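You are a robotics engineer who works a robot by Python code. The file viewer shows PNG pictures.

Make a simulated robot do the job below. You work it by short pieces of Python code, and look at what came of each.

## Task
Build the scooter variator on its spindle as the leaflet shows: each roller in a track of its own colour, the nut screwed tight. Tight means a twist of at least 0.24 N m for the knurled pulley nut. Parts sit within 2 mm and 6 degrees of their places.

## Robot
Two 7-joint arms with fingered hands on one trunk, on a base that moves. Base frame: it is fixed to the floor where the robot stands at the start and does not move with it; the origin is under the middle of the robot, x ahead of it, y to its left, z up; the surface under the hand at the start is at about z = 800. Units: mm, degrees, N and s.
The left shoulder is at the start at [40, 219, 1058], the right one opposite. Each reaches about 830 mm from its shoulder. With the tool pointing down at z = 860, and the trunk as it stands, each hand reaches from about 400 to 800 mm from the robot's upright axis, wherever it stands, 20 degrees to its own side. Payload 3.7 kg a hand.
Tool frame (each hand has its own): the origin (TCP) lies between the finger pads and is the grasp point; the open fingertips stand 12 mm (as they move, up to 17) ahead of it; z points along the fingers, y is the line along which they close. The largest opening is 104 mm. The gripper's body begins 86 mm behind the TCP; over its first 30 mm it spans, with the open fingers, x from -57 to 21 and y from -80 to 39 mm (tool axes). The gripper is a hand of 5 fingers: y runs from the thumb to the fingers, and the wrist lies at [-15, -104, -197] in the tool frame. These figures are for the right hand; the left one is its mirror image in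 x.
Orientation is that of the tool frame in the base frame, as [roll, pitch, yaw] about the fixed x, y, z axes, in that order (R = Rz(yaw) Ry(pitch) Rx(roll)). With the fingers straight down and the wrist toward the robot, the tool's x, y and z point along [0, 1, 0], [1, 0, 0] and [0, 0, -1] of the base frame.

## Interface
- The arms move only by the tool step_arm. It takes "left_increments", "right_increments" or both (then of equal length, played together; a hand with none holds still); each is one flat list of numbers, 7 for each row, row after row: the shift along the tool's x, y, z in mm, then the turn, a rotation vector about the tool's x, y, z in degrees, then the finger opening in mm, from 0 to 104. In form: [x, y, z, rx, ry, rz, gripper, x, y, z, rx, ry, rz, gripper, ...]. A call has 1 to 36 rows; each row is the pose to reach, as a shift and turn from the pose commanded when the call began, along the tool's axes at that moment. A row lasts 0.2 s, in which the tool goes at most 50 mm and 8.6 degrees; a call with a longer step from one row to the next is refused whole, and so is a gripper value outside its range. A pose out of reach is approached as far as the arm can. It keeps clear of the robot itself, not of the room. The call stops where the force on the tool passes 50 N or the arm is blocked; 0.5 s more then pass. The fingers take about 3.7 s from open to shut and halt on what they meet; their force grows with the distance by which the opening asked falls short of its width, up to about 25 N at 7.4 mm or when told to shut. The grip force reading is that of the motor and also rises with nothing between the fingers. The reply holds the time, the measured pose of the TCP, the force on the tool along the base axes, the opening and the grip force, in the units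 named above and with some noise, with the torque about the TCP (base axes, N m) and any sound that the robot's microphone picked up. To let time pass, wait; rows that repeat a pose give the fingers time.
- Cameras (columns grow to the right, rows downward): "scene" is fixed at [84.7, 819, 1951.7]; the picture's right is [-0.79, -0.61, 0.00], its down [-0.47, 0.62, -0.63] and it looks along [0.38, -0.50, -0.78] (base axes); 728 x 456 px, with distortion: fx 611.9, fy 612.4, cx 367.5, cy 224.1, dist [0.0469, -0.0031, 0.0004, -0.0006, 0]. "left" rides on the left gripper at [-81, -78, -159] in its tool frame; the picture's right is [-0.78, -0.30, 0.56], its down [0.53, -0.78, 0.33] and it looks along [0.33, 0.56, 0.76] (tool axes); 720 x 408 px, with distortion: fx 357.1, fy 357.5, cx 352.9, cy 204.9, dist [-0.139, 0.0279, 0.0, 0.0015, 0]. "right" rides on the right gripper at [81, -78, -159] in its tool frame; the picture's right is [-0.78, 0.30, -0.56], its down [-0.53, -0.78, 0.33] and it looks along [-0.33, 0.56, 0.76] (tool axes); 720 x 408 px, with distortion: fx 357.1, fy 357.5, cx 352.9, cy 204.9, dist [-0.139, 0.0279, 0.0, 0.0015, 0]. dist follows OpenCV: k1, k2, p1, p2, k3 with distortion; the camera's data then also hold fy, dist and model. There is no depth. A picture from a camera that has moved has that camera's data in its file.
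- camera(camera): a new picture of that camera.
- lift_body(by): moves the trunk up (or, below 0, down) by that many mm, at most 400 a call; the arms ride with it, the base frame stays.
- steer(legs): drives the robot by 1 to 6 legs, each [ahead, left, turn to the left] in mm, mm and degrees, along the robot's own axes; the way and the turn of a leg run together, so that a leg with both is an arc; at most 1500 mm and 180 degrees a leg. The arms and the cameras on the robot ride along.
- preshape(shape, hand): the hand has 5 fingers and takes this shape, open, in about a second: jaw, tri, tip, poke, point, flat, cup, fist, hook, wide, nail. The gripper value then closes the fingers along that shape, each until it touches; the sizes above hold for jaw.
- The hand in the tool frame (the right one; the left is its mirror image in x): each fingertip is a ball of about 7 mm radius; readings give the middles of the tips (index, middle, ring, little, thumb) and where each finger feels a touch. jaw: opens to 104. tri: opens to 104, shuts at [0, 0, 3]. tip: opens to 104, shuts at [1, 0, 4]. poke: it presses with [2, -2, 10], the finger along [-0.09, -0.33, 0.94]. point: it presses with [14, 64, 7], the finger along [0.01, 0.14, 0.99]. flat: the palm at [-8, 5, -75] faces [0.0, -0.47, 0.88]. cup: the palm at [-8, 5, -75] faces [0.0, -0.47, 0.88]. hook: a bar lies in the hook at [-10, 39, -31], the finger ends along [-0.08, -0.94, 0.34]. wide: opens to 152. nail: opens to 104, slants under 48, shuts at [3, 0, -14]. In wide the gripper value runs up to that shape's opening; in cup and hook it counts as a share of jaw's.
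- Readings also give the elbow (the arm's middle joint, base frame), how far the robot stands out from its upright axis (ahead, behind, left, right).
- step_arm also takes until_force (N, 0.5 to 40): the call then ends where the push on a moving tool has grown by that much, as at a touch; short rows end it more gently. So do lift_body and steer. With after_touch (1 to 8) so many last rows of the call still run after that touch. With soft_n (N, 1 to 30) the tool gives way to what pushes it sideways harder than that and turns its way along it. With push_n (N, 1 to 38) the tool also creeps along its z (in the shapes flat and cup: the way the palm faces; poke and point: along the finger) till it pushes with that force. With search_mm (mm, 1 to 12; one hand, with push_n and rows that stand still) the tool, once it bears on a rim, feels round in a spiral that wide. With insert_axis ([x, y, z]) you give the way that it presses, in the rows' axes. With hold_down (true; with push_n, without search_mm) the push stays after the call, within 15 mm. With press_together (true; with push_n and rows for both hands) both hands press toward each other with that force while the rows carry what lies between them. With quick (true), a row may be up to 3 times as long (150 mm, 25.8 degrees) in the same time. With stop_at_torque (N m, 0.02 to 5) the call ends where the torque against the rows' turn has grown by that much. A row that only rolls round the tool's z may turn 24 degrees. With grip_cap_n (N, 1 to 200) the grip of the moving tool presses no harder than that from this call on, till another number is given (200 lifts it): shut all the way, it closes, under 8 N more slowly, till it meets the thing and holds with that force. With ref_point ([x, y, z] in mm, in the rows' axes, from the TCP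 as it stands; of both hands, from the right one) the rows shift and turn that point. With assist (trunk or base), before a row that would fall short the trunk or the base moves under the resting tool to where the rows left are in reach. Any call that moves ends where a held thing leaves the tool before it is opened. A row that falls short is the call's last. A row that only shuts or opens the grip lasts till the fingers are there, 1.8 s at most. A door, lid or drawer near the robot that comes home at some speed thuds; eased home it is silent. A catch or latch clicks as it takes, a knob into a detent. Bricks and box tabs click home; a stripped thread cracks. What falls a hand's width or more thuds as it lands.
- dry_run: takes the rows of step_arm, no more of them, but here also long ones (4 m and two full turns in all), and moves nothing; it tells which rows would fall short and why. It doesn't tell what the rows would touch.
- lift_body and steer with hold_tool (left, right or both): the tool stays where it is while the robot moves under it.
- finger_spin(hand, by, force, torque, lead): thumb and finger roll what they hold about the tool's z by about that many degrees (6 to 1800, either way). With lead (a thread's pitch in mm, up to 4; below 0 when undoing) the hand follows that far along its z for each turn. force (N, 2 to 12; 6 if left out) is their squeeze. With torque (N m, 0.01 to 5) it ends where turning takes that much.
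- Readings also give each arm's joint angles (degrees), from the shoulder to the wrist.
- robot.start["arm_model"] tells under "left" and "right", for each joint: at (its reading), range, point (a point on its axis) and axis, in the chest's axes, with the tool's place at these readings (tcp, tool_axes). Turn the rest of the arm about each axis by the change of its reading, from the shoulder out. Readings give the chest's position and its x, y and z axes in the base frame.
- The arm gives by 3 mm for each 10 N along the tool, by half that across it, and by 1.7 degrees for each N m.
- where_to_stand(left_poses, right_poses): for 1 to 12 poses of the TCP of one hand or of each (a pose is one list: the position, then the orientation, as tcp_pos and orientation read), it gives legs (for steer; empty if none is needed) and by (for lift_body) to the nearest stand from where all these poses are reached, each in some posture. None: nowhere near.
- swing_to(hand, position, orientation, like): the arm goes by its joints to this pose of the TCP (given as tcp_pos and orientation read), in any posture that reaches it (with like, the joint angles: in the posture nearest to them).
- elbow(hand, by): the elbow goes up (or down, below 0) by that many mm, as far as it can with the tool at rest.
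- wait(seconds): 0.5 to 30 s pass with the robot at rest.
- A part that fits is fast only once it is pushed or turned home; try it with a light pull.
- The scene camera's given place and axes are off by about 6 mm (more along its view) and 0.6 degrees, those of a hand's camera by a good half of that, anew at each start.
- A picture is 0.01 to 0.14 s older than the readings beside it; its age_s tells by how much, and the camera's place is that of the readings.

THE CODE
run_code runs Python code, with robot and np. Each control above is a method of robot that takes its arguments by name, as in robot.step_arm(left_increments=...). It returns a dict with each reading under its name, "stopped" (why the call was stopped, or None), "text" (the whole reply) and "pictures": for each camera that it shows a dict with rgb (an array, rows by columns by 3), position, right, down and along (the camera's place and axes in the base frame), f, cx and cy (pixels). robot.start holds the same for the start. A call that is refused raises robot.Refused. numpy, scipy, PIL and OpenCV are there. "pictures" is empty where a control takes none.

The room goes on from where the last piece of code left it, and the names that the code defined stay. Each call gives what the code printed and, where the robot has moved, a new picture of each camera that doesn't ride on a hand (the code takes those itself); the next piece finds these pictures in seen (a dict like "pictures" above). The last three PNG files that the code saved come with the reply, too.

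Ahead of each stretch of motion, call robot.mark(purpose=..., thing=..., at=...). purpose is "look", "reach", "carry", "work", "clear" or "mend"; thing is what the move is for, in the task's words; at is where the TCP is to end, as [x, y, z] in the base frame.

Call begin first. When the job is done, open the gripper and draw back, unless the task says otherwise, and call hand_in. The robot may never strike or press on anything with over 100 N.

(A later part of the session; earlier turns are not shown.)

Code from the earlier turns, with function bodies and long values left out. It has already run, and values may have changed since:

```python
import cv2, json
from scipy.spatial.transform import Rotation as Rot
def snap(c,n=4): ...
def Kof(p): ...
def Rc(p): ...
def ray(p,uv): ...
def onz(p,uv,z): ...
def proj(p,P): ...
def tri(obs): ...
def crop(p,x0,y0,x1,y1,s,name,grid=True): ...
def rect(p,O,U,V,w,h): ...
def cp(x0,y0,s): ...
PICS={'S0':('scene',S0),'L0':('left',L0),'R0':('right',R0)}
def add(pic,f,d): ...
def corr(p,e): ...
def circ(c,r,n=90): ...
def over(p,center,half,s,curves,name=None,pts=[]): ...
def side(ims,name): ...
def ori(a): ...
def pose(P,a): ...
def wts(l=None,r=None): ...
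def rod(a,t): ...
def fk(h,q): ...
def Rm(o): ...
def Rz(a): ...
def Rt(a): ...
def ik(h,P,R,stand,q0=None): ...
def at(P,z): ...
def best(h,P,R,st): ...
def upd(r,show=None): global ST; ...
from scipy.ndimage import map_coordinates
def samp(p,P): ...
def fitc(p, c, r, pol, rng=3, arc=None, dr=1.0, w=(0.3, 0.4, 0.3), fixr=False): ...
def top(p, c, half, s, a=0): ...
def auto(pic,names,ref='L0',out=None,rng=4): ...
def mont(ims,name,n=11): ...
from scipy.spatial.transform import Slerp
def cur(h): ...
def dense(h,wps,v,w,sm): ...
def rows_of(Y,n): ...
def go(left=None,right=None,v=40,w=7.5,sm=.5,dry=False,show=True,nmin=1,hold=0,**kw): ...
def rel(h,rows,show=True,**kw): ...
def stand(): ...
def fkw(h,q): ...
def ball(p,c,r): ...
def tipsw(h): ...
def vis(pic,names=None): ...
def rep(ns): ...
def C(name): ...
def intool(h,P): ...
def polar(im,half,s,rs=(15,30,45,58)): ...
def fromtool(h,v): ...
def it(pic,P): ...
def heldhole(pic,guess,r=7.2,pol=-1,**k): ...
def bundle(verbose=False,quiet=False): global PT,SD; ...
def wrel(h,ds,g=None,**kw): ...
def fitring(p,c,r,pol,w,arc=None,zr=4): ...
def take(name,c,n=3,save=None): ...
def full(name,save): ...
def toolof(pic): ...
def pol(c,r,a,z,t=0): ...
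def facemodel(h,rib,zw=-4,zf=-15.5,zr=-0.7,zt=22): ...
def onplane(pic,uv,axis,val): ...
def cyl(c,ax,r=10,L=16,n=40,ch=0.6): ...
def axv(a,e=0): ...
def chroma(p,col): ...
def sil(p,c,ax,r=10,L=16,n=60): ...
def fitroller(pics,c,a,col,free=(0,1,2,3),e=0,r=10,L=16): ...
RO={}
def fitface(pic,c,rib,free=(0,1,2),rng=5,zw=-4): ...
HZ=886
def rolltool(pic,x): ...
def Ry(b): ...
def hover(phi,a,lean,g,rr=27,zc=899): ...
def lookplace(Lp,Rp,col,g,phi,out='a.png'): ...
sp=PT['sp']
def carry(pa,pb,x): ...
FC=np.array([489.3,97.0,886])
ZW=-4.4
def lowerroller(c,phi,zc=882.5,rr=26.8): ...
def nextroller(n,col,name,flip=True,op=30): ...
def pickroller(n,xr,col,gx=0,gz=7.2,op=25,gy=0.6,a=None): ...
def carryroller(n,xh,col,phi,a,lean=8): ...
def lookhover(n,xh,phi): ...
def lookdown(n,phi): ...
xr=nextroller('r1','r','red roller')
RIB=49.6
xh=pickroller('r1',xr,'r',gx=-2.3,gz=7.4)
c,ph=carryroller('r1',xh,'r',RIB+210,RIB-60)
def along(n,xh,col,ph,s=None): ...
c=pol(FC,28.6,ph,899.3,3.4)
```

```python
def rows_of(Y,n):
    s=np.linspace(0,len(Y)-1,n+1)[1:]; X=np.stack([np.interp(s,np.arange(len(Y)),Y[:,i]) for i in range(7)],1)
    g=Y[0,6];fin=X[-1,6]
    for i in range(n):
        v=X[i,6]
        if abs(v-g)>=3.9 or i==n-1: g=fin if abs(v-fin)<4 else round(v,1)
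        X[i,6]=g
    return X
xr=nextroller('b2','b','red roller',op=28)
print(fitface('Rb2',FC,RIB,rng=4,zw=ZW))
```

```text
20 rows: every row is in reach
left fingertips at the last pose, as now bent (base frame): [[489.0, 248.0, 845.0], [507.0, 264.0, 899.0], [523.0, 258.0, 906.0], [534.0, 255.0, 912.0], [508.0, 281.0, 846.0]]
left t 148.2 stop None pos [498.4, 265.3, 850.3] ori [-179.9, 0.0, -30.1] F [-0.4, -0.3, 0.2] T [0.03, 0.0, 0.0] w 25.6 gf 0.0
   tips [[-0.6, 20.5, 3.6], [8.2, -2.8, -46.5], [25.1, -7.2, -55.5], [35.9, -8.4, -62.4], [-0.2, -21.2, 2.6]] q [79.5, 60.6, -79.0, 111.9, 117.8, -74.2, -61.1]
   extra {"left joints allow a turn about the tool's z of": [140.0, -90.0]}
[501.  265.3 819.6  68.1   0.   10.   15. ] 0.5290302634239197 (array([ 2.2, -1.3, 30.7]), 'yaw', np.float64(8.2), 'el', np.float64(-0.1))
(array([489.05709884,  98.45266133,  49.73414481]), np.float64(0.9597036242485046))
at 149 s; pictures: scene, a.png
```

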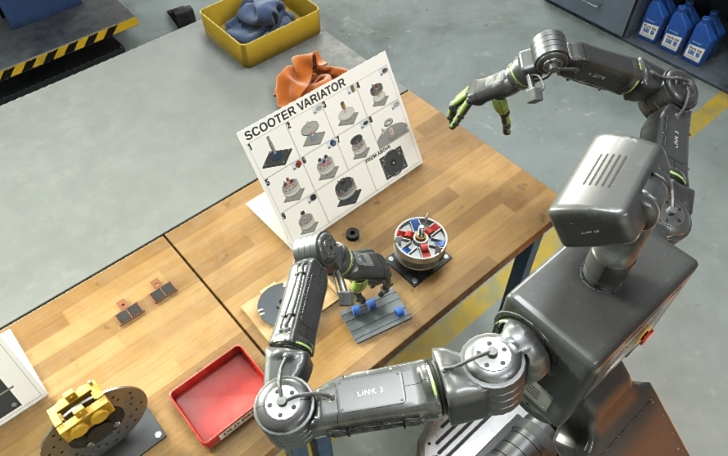

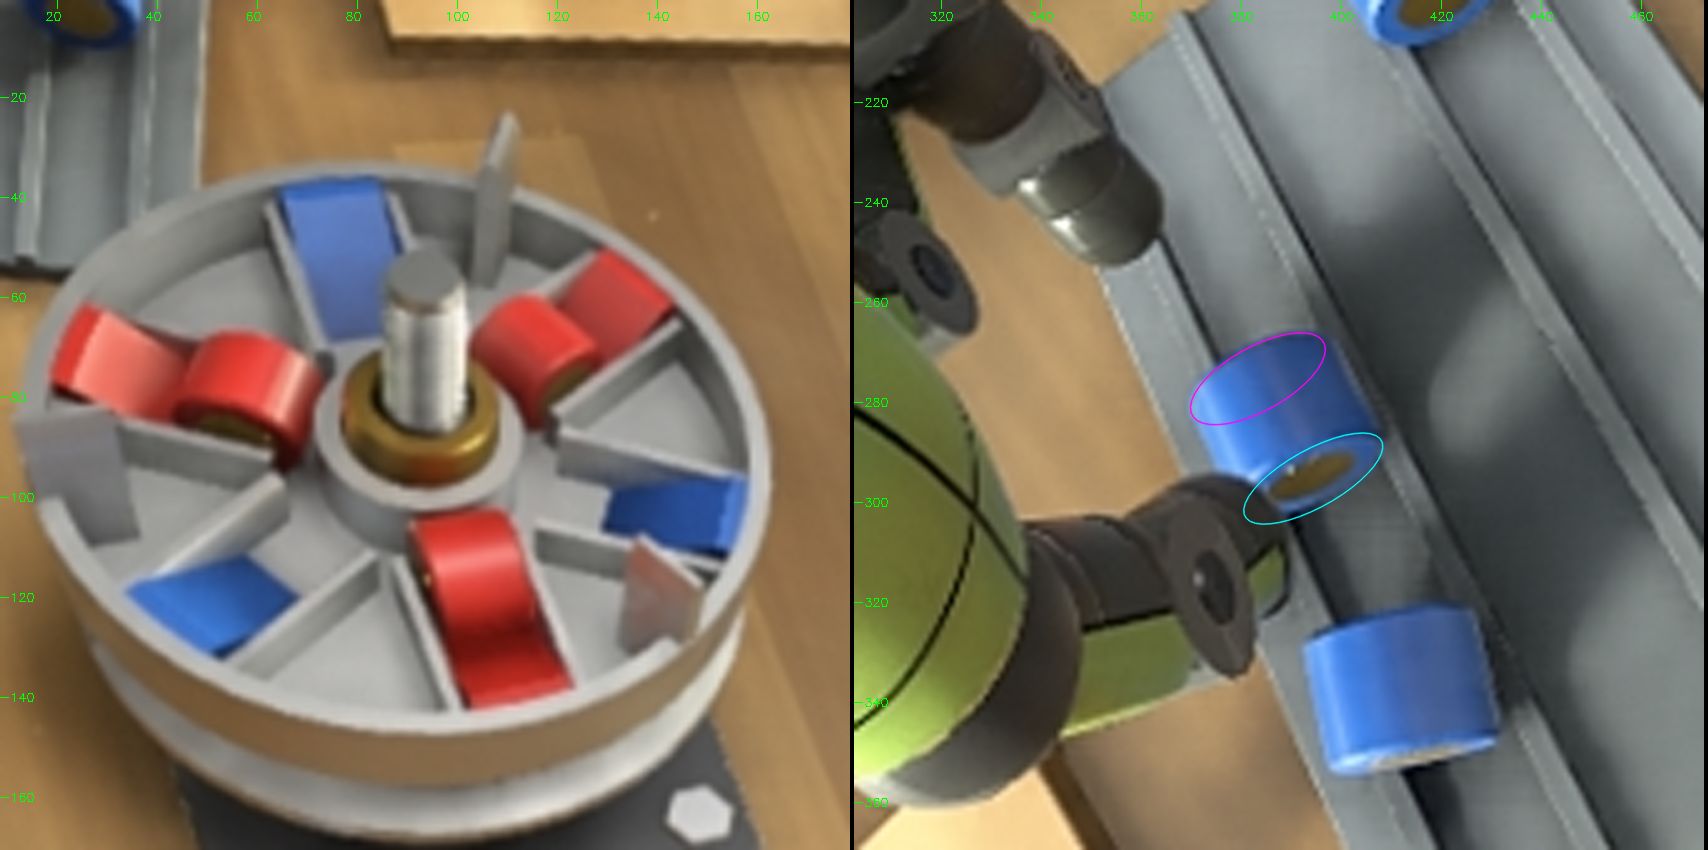

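```python
RIB=49.7;xr[3]=65
xh=pickroller('b2',xr,'b',gx=-0.3,gz=8.3,op=24,gy=-2.3,a=-115.5)
c,ph=carryroller('b2',xh,'b',RIB+150,RIB-120,lean=3)
```

```text
left t 152.0 stop None pos [500.7, 262.1, 826.1] ori [180.0, 0.2, -25.6] F [0.5, 0.4, 0.4] T [-0.01, 0.01, 0.01] w 23.7 gf 0.0
   tips [[0.2, 18.8, 4.6], [8.2, -2.8, -46.5], [25.1, -7.2, -55.5], [35.9, -8.4, -62.4], [0.6, -20.5, 3.1]] q [79.8, 61.5, -83.8, 112.6, 115.6, -68.2, -59.1]
   extra {"left joints allow a turn about the tool's z of": [150.0, -180.0]}
[499.9 265.2 819.6  65.    0.   10.   15. ] 0.5223663449287415 (array([-2. , -2.4,  6.5]), 'yaw', np.float64(0.6), 'el', np.float64(-0.0))
left t 153.6 stop None pos [500.3, 262.3, 828.2] ori [180.0, 0.2, -25.6] F [0.4, 0.0, -0.4] T [0.0, 0.0, -0.02] w 11.1 gf 7.7
   tips [[-0.4, 10.0, 4.1], [8.1, -3.5, -51.8], [24.1, -7.2, -60.2], [36.0, -6.7, -65.6], [0.9, -15.0, 3.5]] q [79.8, 61.6, -83.8, 112.7, 115.6, -68.1, -59.0]
   extra {'left_mean force': [0.07, -0.08, 0.31], 'left_touch': [[-1.2, 5.7, 4.7], None, None, None, [0.1, -8.8, 3.0]], 'right_mean force': [0.06, 0.17, 0.16], "left joints allow a turn about the tool's z of": [150.0, -180.0]}
[499.4 263.8 819.6  64.5   0.   10.   15. ] 0.43024876713752747 (array([-1.4, -0.9,  8.6]), 'yaw', np.float64(0.1), 'el', np.float64(-0.0))
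c.png crop 325 232 6
14 rows: every row is in reach
left fingertips at the last pose, as now bent (base frame): [[468.0, 78.0, 887.0], [469.0, 92.0, 948.0], [483.0, 101.0, 956.0], [495.0, 105.0, 962.0], [460.0, 102.0, 889.0]]
left t 158.1 stop None pos [466.3, 87.2, 909.0] ori [179.7, -3.0, 20.0] F [0.5, 0.5, 0.7] T [0.0, -0.01, -0.01] w 11.2 gf 7.9
   tips [[-0.4, 10.0, 4.1], [7.8, -1.8, -59.5], [24.7, -3.4, -66.0], [36.6, -4.7, -70.3], [-0.9, -14.1, 1.8]] q [98.3, 35.1, -88.4, 127.1, 74.2, -62.1, 39.0]
   extra {'left_touch': [[-0.4, 6.2, 4.0], None, None, None, [-1.2, -9.4, 2.4]], "left joints allow a turn about the tool's z of": [200.0, -150.0]}
Lb2c face [488.3  96.6  49.7] 0.95
Rb2c face [488.2  97.8  49.8] 0.67
roller [465.   89.3 901.6] r,t [25.5 -0.9 15.6] [ 0.004 -1.    -0.01 ]
at 159 s; pictures: scene, c.png, a.png
```

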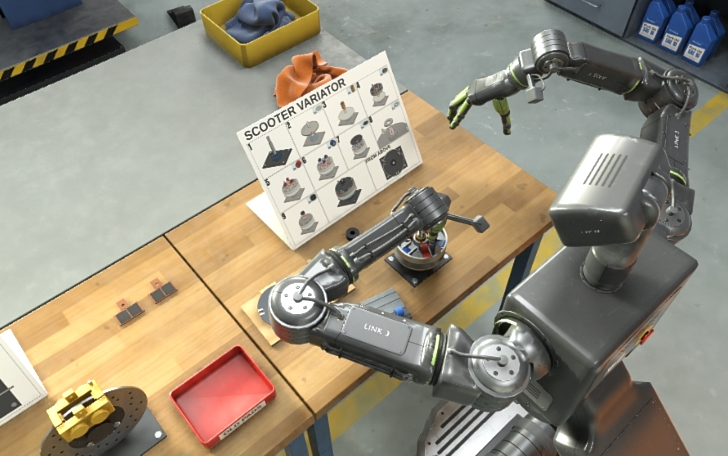

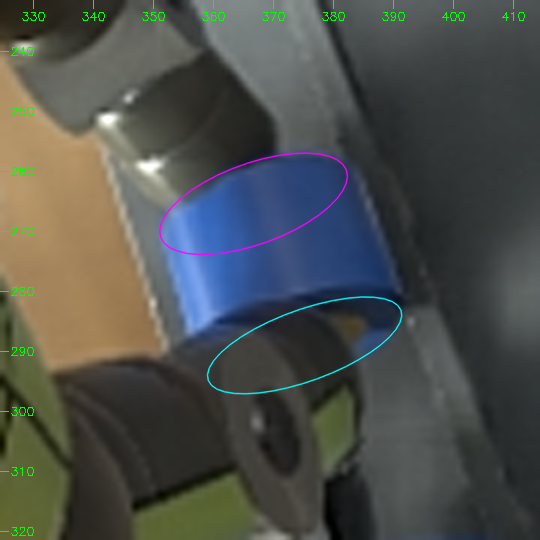

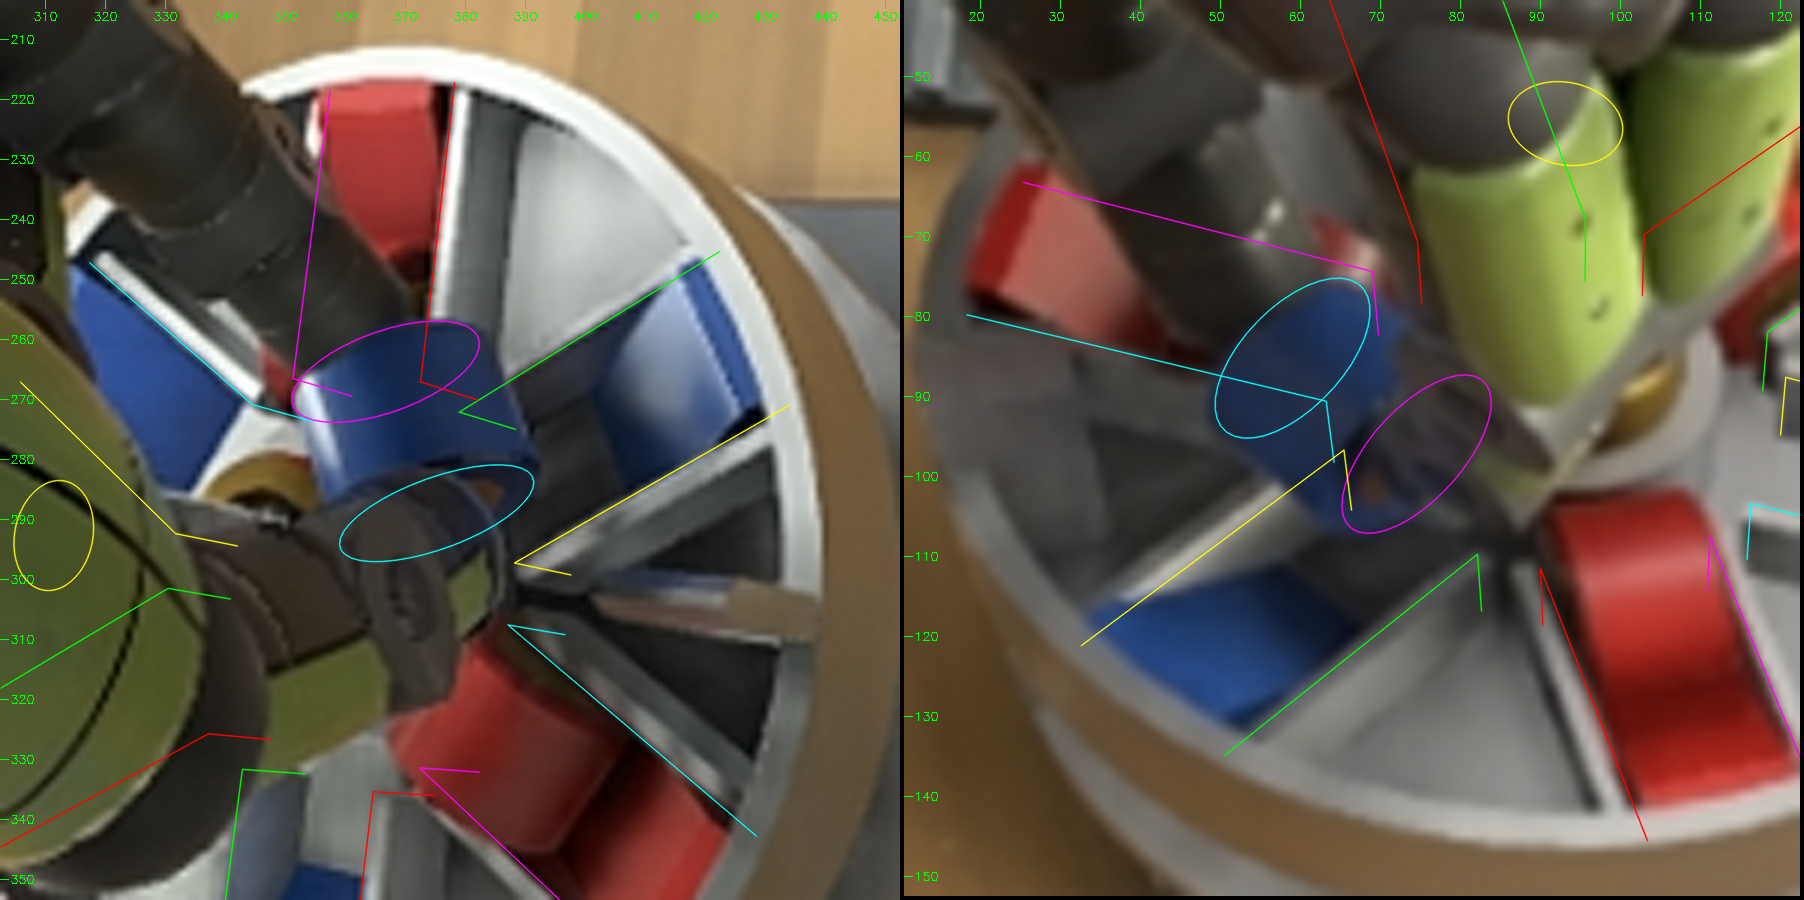

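```python
c=pol(FC,25.8,ph,901.6,-1.1)
r=lowerroller(c,ph,zc=884,rr=27.8);lookdown('b2',ph)
```

```text
move [ -1.5  -1.7 -17.6]
left t 162.2 stop None pos [464.2, 85.7, 890.3] ori [179.7, -3.0, 20.0] F [-0.4, 0.0, -0.3] T [0.01, 0.01, 0.0] w 11.2 gf 7.9
   tips [[-0.4, 10.0, 4.1], [7.8, -1.8, -59.5], [24.7, -3.4, -66.0], [36.6, -4.7, -70.3], [-1.7, -15.4, 3.5]] q [96.8, 34.7, -90.7, 127.6, 70.5, -60.8, 40.6]
   extra {'left_touch': [[-1.4, 4.5, 4.3], None, None, None, [-1.8, -10.8, 3.1]], "left joints allow a turn about the tool's z of": [200.0, -130.0]}
at 163 s; pictures: scene, b.png
```

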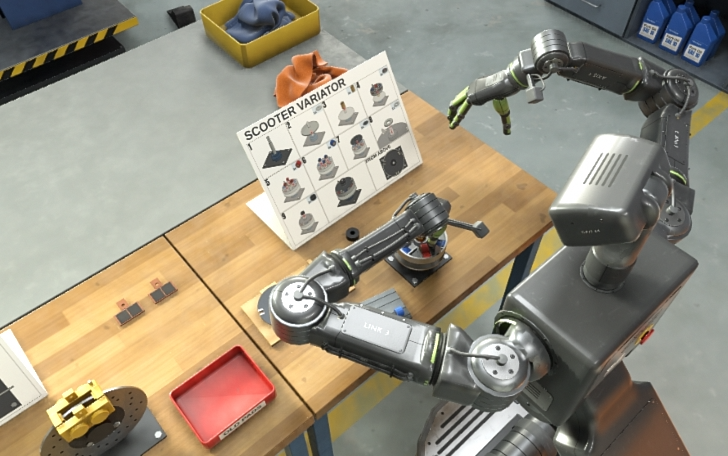

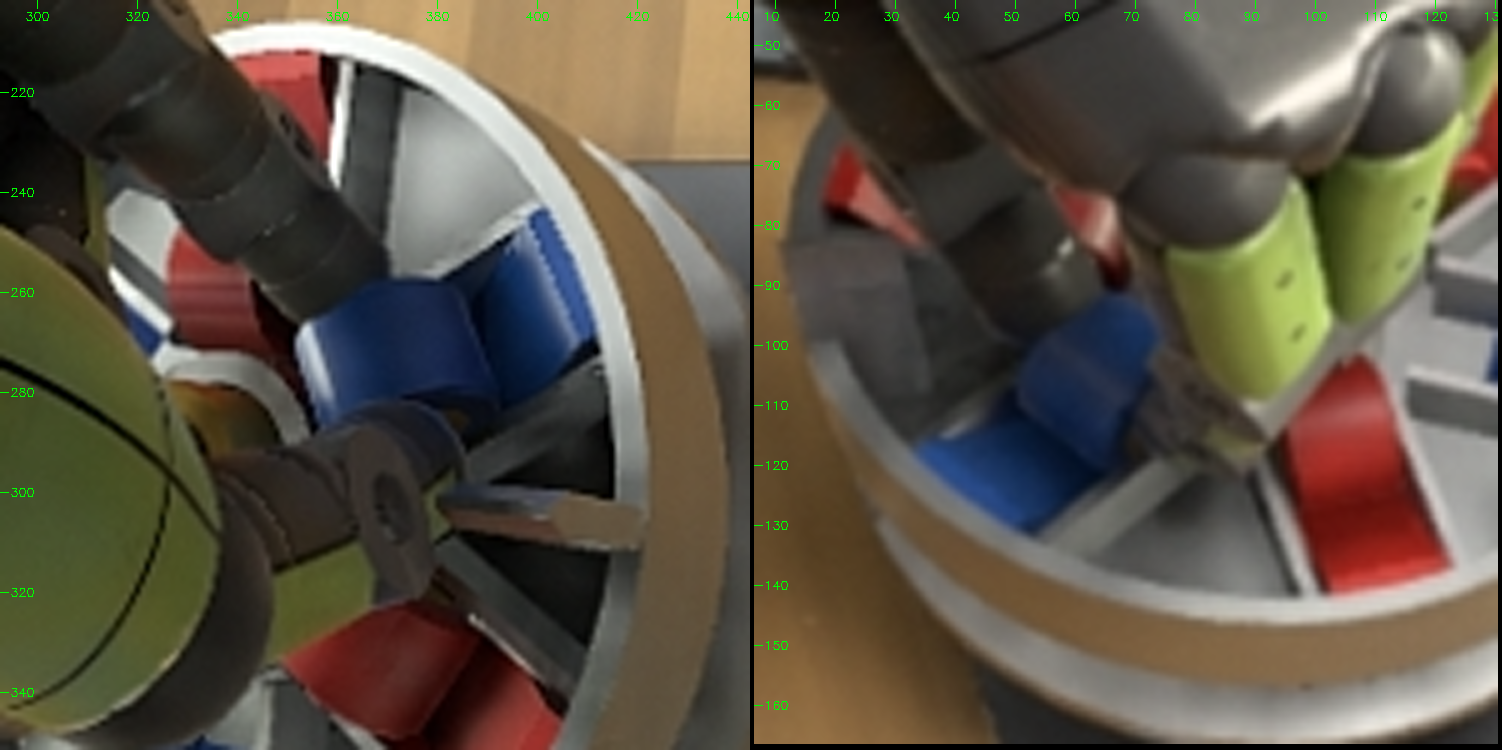

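```python
def nextroller(n,col,name,op=28):
    P,R=cur('left');x=RO[n];a=x[3]-180;T=x[:3]
    robot.mark(purpose='clear',thing=name,at=[P[0],P[1],945])
    rel('left',[[0,0,0,0,0,0,19]],show=False)
    lw=[(at(P,945),R,19),(at(.5*P+.5*T,942),Slerp([0,1],Rot.from_matrix([R,Rt(a)]))(.7).as_matrix(),op),(at(T,890),a,op),(at(T,850),a,op)]
    d=go(left=lw,v=28,dry=True); assert 'every row' in d['text']
    robot.mark(purpose='reach',thing='red roller' if col=='r' else 'blue roller',at=[T[0],T[1],827])
    go(left=lw,v=28)
    k='L'+n;take(k,'left',2);take('R'+n,'right',2)
    xr,s=fitroller([k],at(x,819.6),x[3],col,free=(0,1,3),L=15);print(xr.round(1),s,rolltool(k,xr))
    side([over(C('R'+n),at(sp,HZ),85,5,[]),over(C(k),xr[:3],85,5,cyl(xr[:3],axv(xr[3]),10,15)[:2])],'a.png')
    print(fitface('R'+n,FC,RIB,rng=4,zw=ZW))
    return xr
xr=nextroller('b3','b','blue roller')
```

```text
16 rows: every row is in reach
left fingertips at the last pose, as now bent (base frame): [[506.0, 285.0, 847.0], [526.0, 293.0, 901.0], [539.0, 285.0, 909.0], [549.0, 278.0, 915.0], [527.0, 311.0, 848.0]]
left t 168.0 stop None pos [516.9, 297.1, 851.3] ori [-179.8, 0.0, -41.7] F [0.7, -0.4, 0.5] T [0.01, 0.0, 0.01] w 30.3 gf 0.1
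   tips [[-0.4, 20.8, 3.1], [9.0, -3.9, -47.8], [24.7, -6.6, -54.7], [36.3, -7.8, -61.6], [0.2, -21.8, 3.5]] q [80.9, 59.9, -79.2, 104.0, 122.1, -85.1, -76.7]
   extra {"left joints allow a turn about the tool's z of": [120.0, -210.0]}
[517.2 297.9 819.6  53.7   0.   10.   15. ] 0.5056509375572205 (array([-0.3, -0.7, 31.7]), 'yaw', np.float64(5.4), 'el', np.float64(-0.2))
(array([489.31282372,  97.8611289 ,  49.70948871]), np.float64(0.9573293924331665))
at 169 s; pictures: scene, a.png
```

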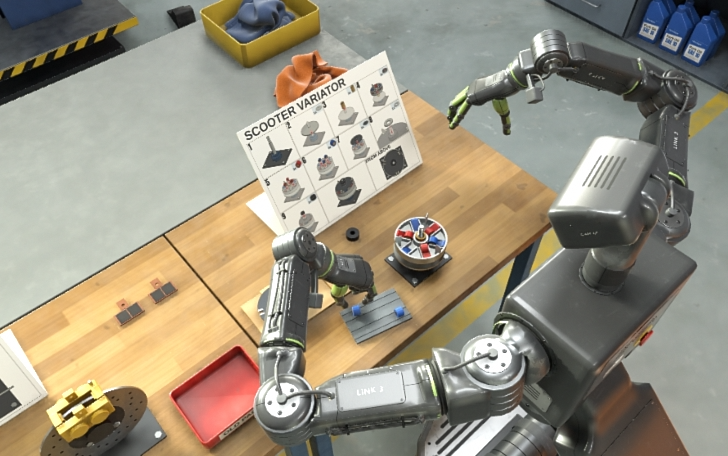

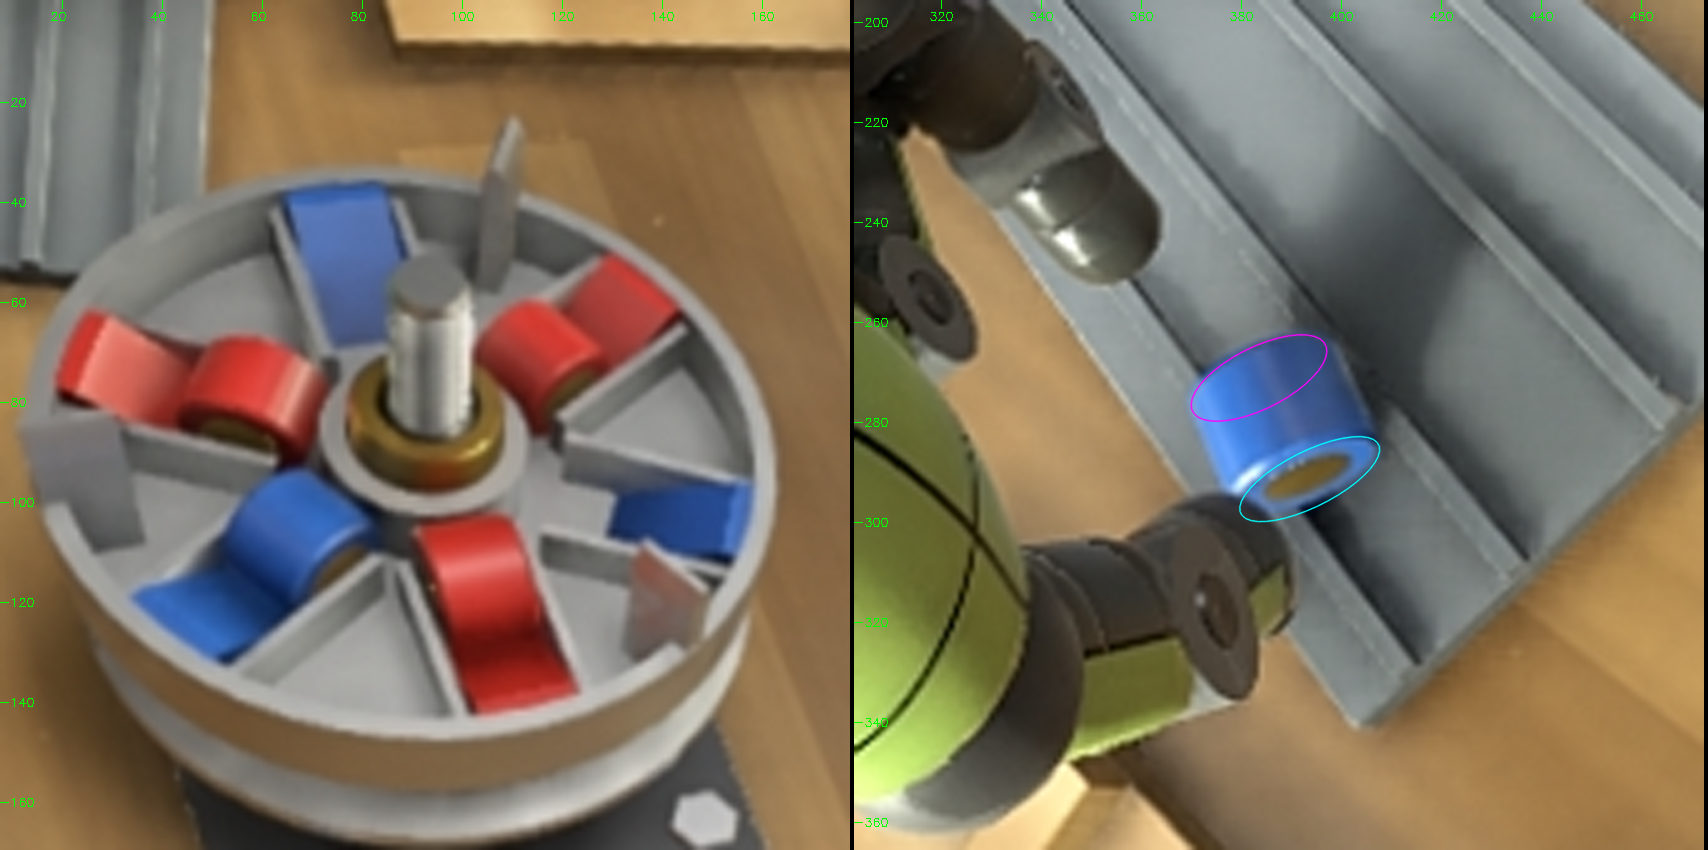

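```python
xr[3]=51.5
xh=pickroller('b3',xr,'b',gx=-0.8,gz=8.3,op=28,gy=0.3,a=-129)
c,ph=carryroller('b3',xh,'b',RIB+270,RIB-180,lean=6)
```

```text
left t 172.3 stop None pos [516.9, 297.8, 828.5] ori [-179.9, 0.1, -39.3] F [-0.3, -1.0, -0.6] T [0.01, -0.05, -0.02] w 30.3 gf 0.1
   tips [[-0.4, 20.8, 3.1], [9.0, -3.9, -47.8], [24.7, -6.6, -54.7], [36.3, -7.8, -61.6], [0.2, -21.8, 3.5]] q [78.1, 60.5, -79.8, 104.2, 120.0, -81.6, -76.6]
   extra {"left joints allow a turn about the tool's z of": [130.0, -200.0]}
[516.6 296.6 819.6  51.5   0.   10.   15. ] 0.48768436908721924 (array([0.5, 1.1, 8.9]), 'yaw', np.float64(0.8), 'el', np.float64(-0.1))
left t 173.7 stop None pos [516.9, 297.7, 828.5] ori [-179.9, 0.1, -39.3] F [-0.1, 1.0, -0.7] T [0.03, 0.0, 0.02] w 15.3 gf 8.4
   tips [[-1.3, 12.6, 3.2], [8.6, -4.1, -53.1], [24.8, -6.5, -59.8], [35.4, -7.0, -66.0], [0.2, -12.9, 2.6]] q [78.1, 60.5, -79.8, 104.2, 120.0, -81.6, -76.6]
   extra {'left_mean force': [0.05, 0.07, 0.33], 'left_touch': [[-1.2, 8.4, 3.6], None, None, None, [0.0, -6.6, 3.3]], 'right_mean force': [0.08, -0.09, 0.05], "left joints allow a turn about the tool's z of": [130.0, -200.0]}
[516.2 296.9 819.6  51.    0.   10.   15. ] 0.3725146949291229 (array([-0. ,  1.1,  8.9]), 'yaw', np.float64(0.3), 'el', np.float64(-0.1))
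c.png crop 325 227 6
15 rows: every row is in reach
left fingertips at the last pose, as now bent (base frame): [[502.0, 71.0, 889.0], [515.0, 82.0, 949.0], [529.0, 74.0, 958.0], [537.0, 68.0, 964.0], [519.0, 90.0, 890.0]]
left t 178.3 stop None pos [510.9, 80.3, 909.3] ori [179.9, -5.9, -39.8] F [-0.8, 0.0, -0.2] T [-0.01, 0.02, -0.02] w 15.3 gf 8.0
   tips [[-1.3, 12.6, 3.2], [7.9, -2.9, -58.5], [24.8, -4.2, -65.5], [37.1, -6.2, -71.0], [-0.6, -13.3, 2.4]] q [89.0, 28.7, -79.2, 95.8, 116.1, -72.9, -54.6]
   extra {'left_touch': [[-0.4, 8.9, 3.7], None, None, None, [-0.7, -6.6, 3.0]], "left joints allow a turn about the tool's z of": [130.0, -200.0]}
Lb3c face [490.3  97.6  49.6] 0.93
Rb3c face [488.6  97.8  49.6] 0.67
roller [511.   78.9 900.7] r,t [28.2  0.3 14.7] [-0.013  1.    -0.006]
at 179 s; pictures: scene, c.png, a.png
```

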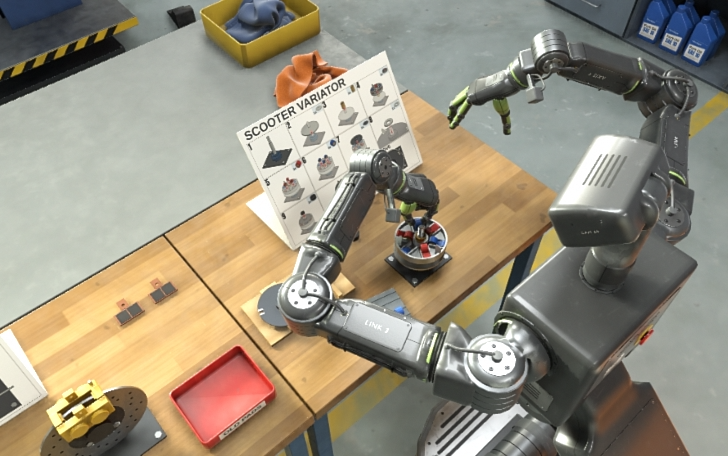

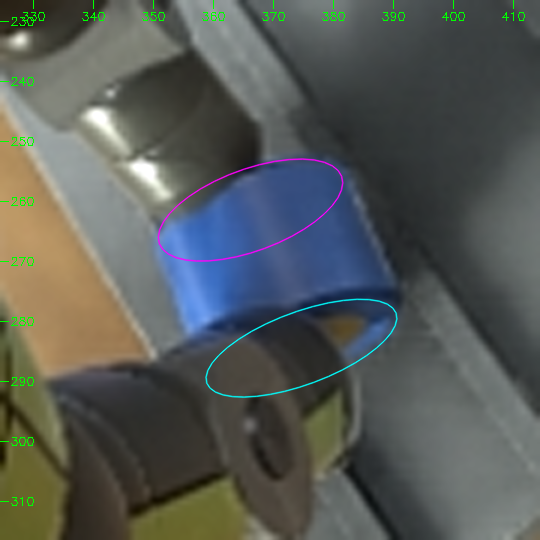

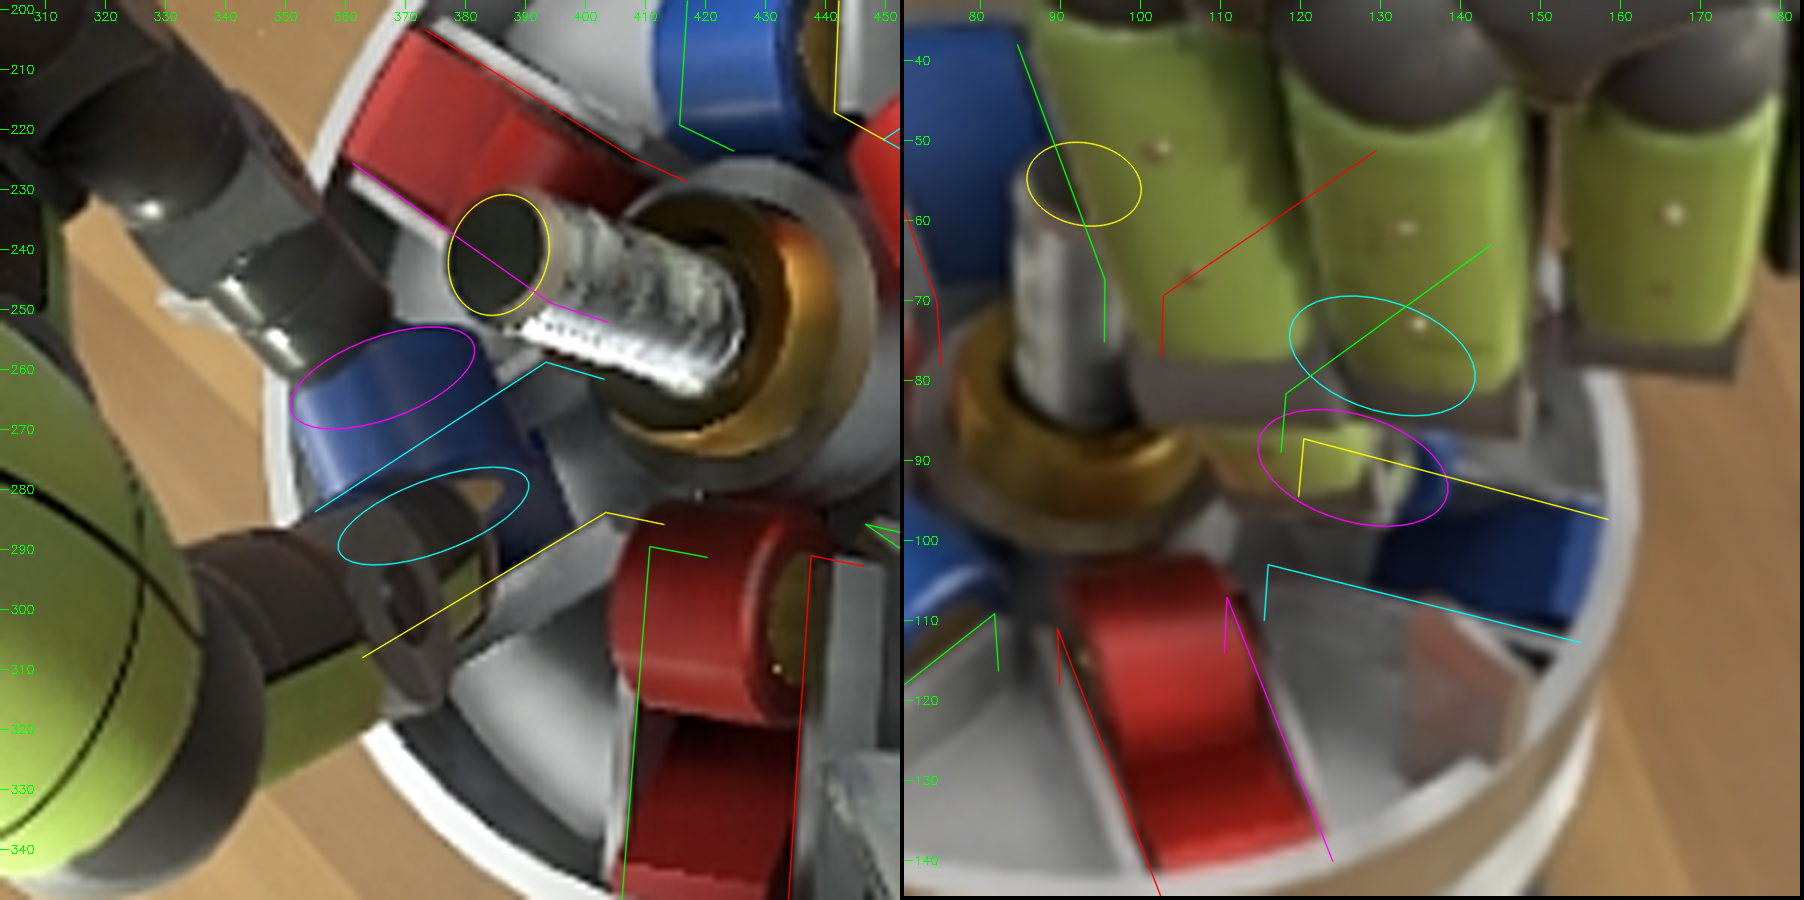

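```python
r=lowerroller(c,ph,zc=883.8,rr=27.8);lookdown('b3',ph)
assert r['stopped'] is None and r['left_ft_force'][2]<1.6
def same(pa,pb,box=(345,250,392,285)):
    x0,y0,x1,y1=box;A=chroma(PICS[pa][1],'b')[y0:y1,x0:x1];B=chroma(PICS[pb][1],'b')[y0-8:y1+8,x0-8:x1+8]
    m=cv2.matchTemplate(B,A,cv2.TM_CCOEFF_NORMED);_,s,_,l=cv2.minMaxLoc(m);print('shift',l[0]-8,l[1]-8,round(s,2));return np.hypot(l[0]-8,l[1]-8)
assert same('Lb3b','Lb3d',(352,250,378,284))<3.1
xr=nextroller('b1','b','blue roller')
```

```text
move [ -0.5   0.1 -16.9]
left t 182.4 stop None pos [510.6, 80.5, 893.2] ori [179.9, -5.9, -39.8] F [0.1, 0.6, 0.0] T [0.01, 0.0, 0.01] w 15.4 gf 7.9
   tips [[-1.3, 12.6, 3.2], [7.9, -2.9, -58.5], [24.8, -4.2, -65.5], [37.1, -6.2, -71.0], [-0.6, -13.3, 2.4]] q [87.7, 29.1, -80.9, 96.3, 115.1, -70.9, -55.7]
   extra {'left_touch': [[-0.9, 8.4, 2.6], None, None, None, [-0.8, -6.8, 3.0]], "left joints allow a turn about the tool's z of": [130.0, -200.0]}
shift 3 -2 0.86
Traceback (most recent call last):
  File "code74", line 7, in <module>
    assert same('Lb3b','Lb3d',(352,250,378,284))<3.1
           ^^^^^^^^^^^^^^^^^^^^^^^^^^^^^^^^^^^^^^^^^
AssertionError
at 183 s; pictures: scene, b.png
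```

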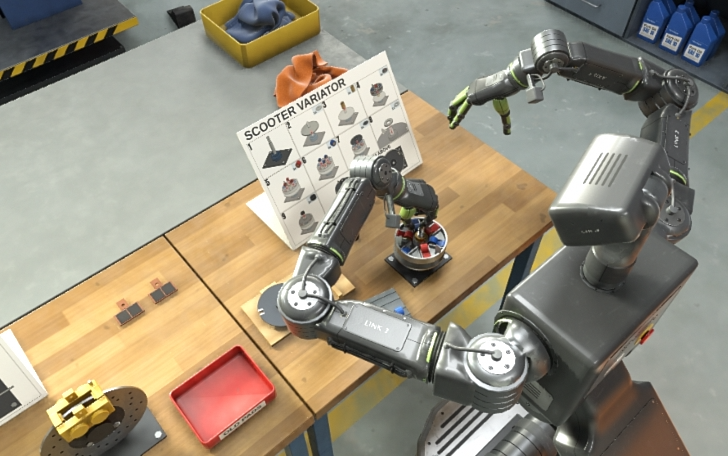

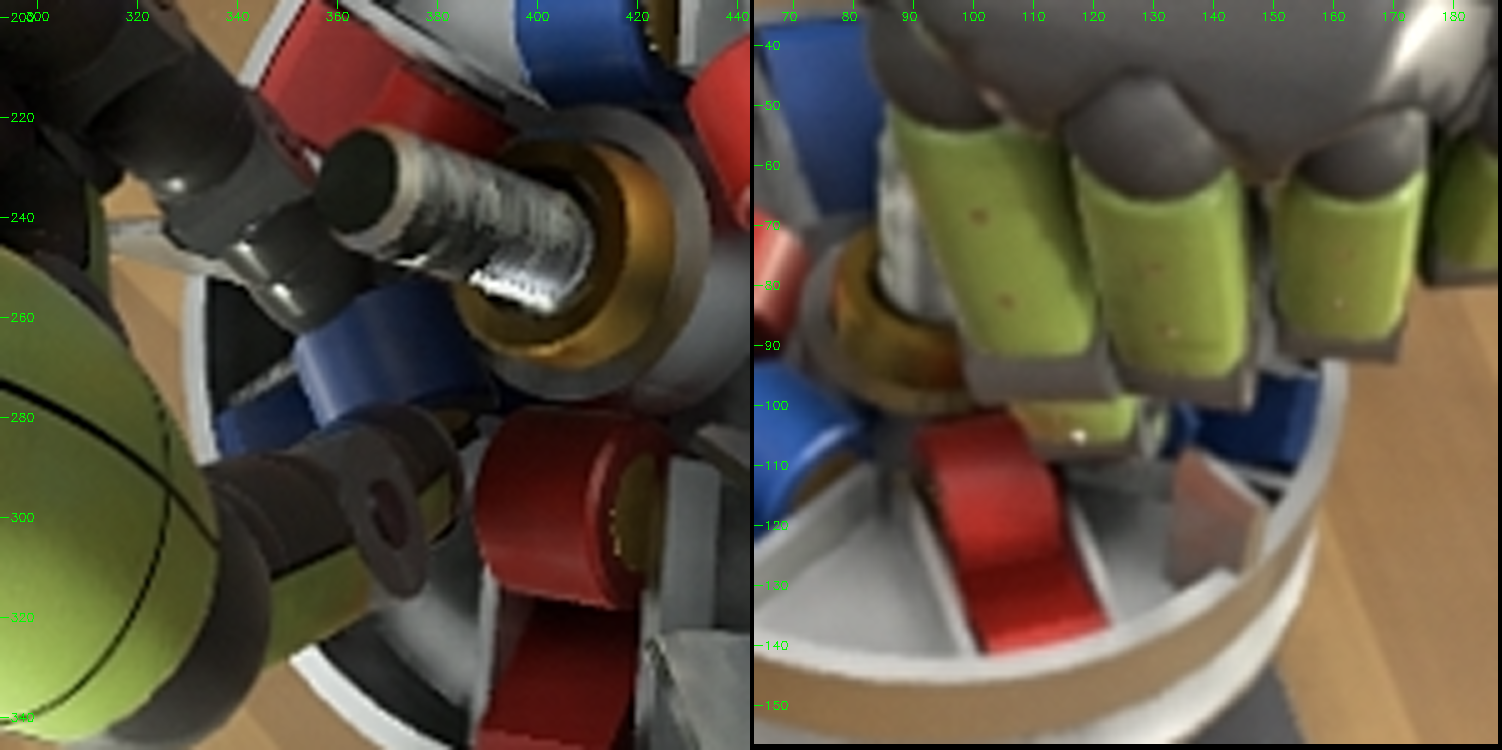

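```python
xr=nextroller('b1','b','blue roller')
```

```text
12 rows: every row is in reach
left fingertips at the last pose, as now bent (base frame): [[435.0, 232.0, 846.0], [451.0, 244.0, 907.0], [466.0, 238.0, 914.0], [478.0, 234.0, 920.0], [448.0, 258.0, 846.0]]
left t 187.3 stop None pos [440.8, 245.6, 848.9] ori [179.9, -0.3, -26.4] F [0.3, -0.3, -0.3] T [0.02, 0.05, -0.02] w 30.8 gf 0.1
   tips [[-0.4, 20.9, 4.6], [9.3, -3.9, -47.7], [24.0, -6.7, -56.3], [35.3, -8.0, -62.0], [-0.1, -22.0, 1.6]] q [81.1, 63.6, -82.0, 125.7, 113.2, -65.6, -48.2]
   extra {"left joints allow a turn about the tool's z of": [170.0, -40.0]}
[442.2 244.3 819.6  68.2   0.   10.   15. ] 0.5776475071907043 (array([ 1.7,  0.5, 29.3]), 'yaw', np.float64(4.6), 'el', np.float64(0.1))
(array([489.07142322,  98.1581575 ,  49.58263003]), np.float64(0.9318946599960327))
at 188 s; pictures: scene, a.png
```

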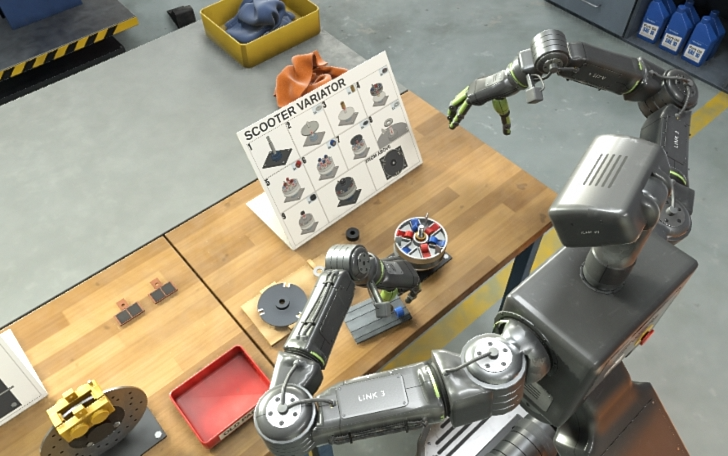

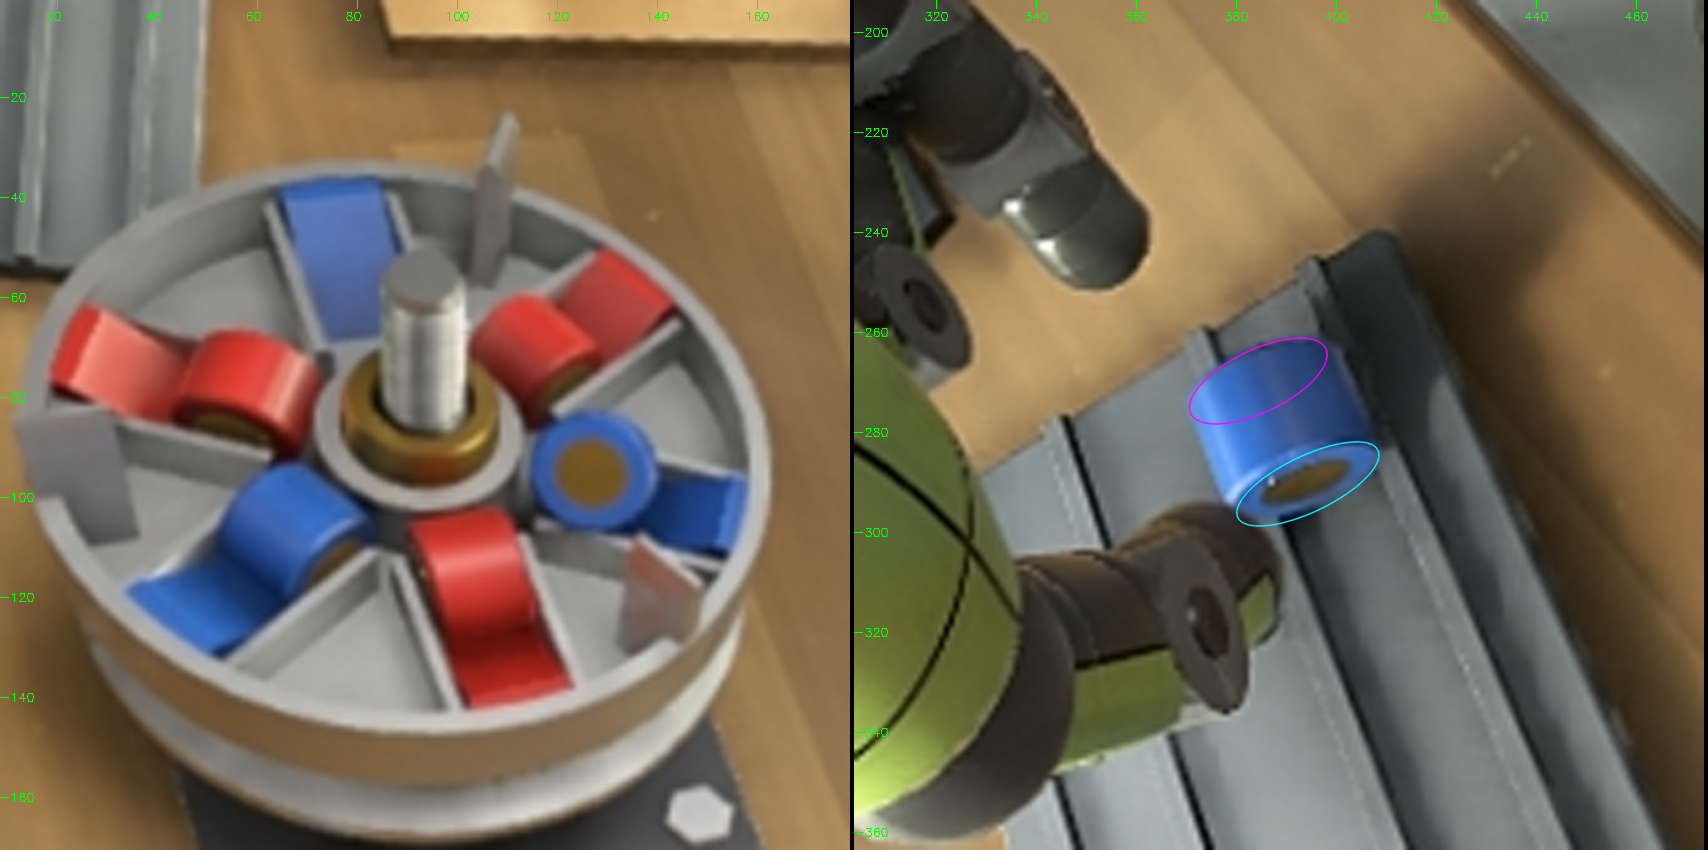

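```python
xr[3]=65;RIB=49.6
xh=pickroller('b1',xr,'b',gx=-0.8,gz=8.0,op=28,gy=0.3,a=-115.5)
c,ph=carryroller('b1',xh,'b',RIB+30,RIB-60,lean=6)
full('Lb1c','b.png')
```

```text
left t 191.3 stop None pos [444.8, 243.3, 826.8] ori [-179.8, 0.2, -25.6] F [-0.2, -0.1, 0.6] T [-0.05, -0.03, 0.0] w 30.8 gf 0.0
   tips [[-0.4, 20.9, 4.6], [9.3, -3.9, -47.7], [24.0, -6.7, -56.3], [35.3, -8.0, -62.0], [-0.1, -22.0, 1.6]] q [78.5, 62.9, -83.4, 124.7, 110.5, -63.7, -48.6]
   extra {"left joints allow a turn about the tool's z of": [170.0, -50.0]}
[441.4 245.2 819.6  65.    0.   10.   15. ] 0.5725535154342651 (array([-3.9, -0.2,  7.2]), 'yaw', np.float64(0.6), 'el', np.float64(-0.2))
left t 192.7 stop None pos [444.4, 243.2, 826.9] ori [-179.8, 0.2, -25.6] F [-0.3, 0.4, 0.1] T [0.04, 0.01, 0.02] w 14.4 gf 7.3
   tips [[-0.9, 11.5, 3.6], [9.2, -3.1, -52.6], [25.0, -6.0, -59.6], [35.8, -6.3, -65.3], [-0.2, -13.4, 2.2]] q [78.5, 62.9, -83.4, 124.8, 110.4, -63.7, -48.5]
   extra {'left_mean force': [-0.11, 0.23, -0.17], 'left_touch': [[-0.7, 7.4, 3.8], None, None, None, [0.0, -7.8, 3.6]], 'right_mean force': [-0.12, -0.27, -0.19], "left joints allow a turn about the tool's z of": [170.0, -50.0]}
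[441.7 245.4 819.6  64.5   0.   10.   15. ] 0.43052998185157776 (array([-3.3, -0.8,  7.3]), 'yaw', np.float64(0.1), 'el', np.float64(-0.2))
c.png crop 328 227 6
20 rows: every row is in reach
left fingertips at the last pose, as now bent (base frame): [[508.0, 124.0, 889.0], [494.0, 130.0, 948.0], [493.0, 146.0, 958.0], [494.0, 156.0, 964.0], [483.0, 129.0, 890.0]]
left t 197.8 stop None pos [496.4, 125.4, 910.6] ori [-179.9, -6.1, 79.7] F [0.6, -0.5, 0.0] T [-0.03, 0.03, 0.01] w 14.4 gf 8.1
   tips [[-0.9, 11.5, 3.6], [8.3, -2.2, -58.6], [25.5, -4.4, -66.1], [37.1, -4.8, -69.7], [-0.2, -13.4, 2.2]] q [105.4, 22.8, -93.7, 126.4, 68.2, -97.6, 101.5]
   extra {'left_touch': [[-1.1, 6.4, 4.0], None, None, None, [-0.6, -8.1, 2.8]], "left joints allow a turn about the tool's z of": [250.0, -110.0]}
Lb1c face [488.9  97.3  49.6] 1.22
Rb1c face [488.8  97.1  49.5] 0.92
roller [495.1 122.7 901.9] r,t [26.3 -1.1 15.9] [-0.002  1.    -0.001]
at 198 s; pictures: scene, c.png, a.png, b.png
```

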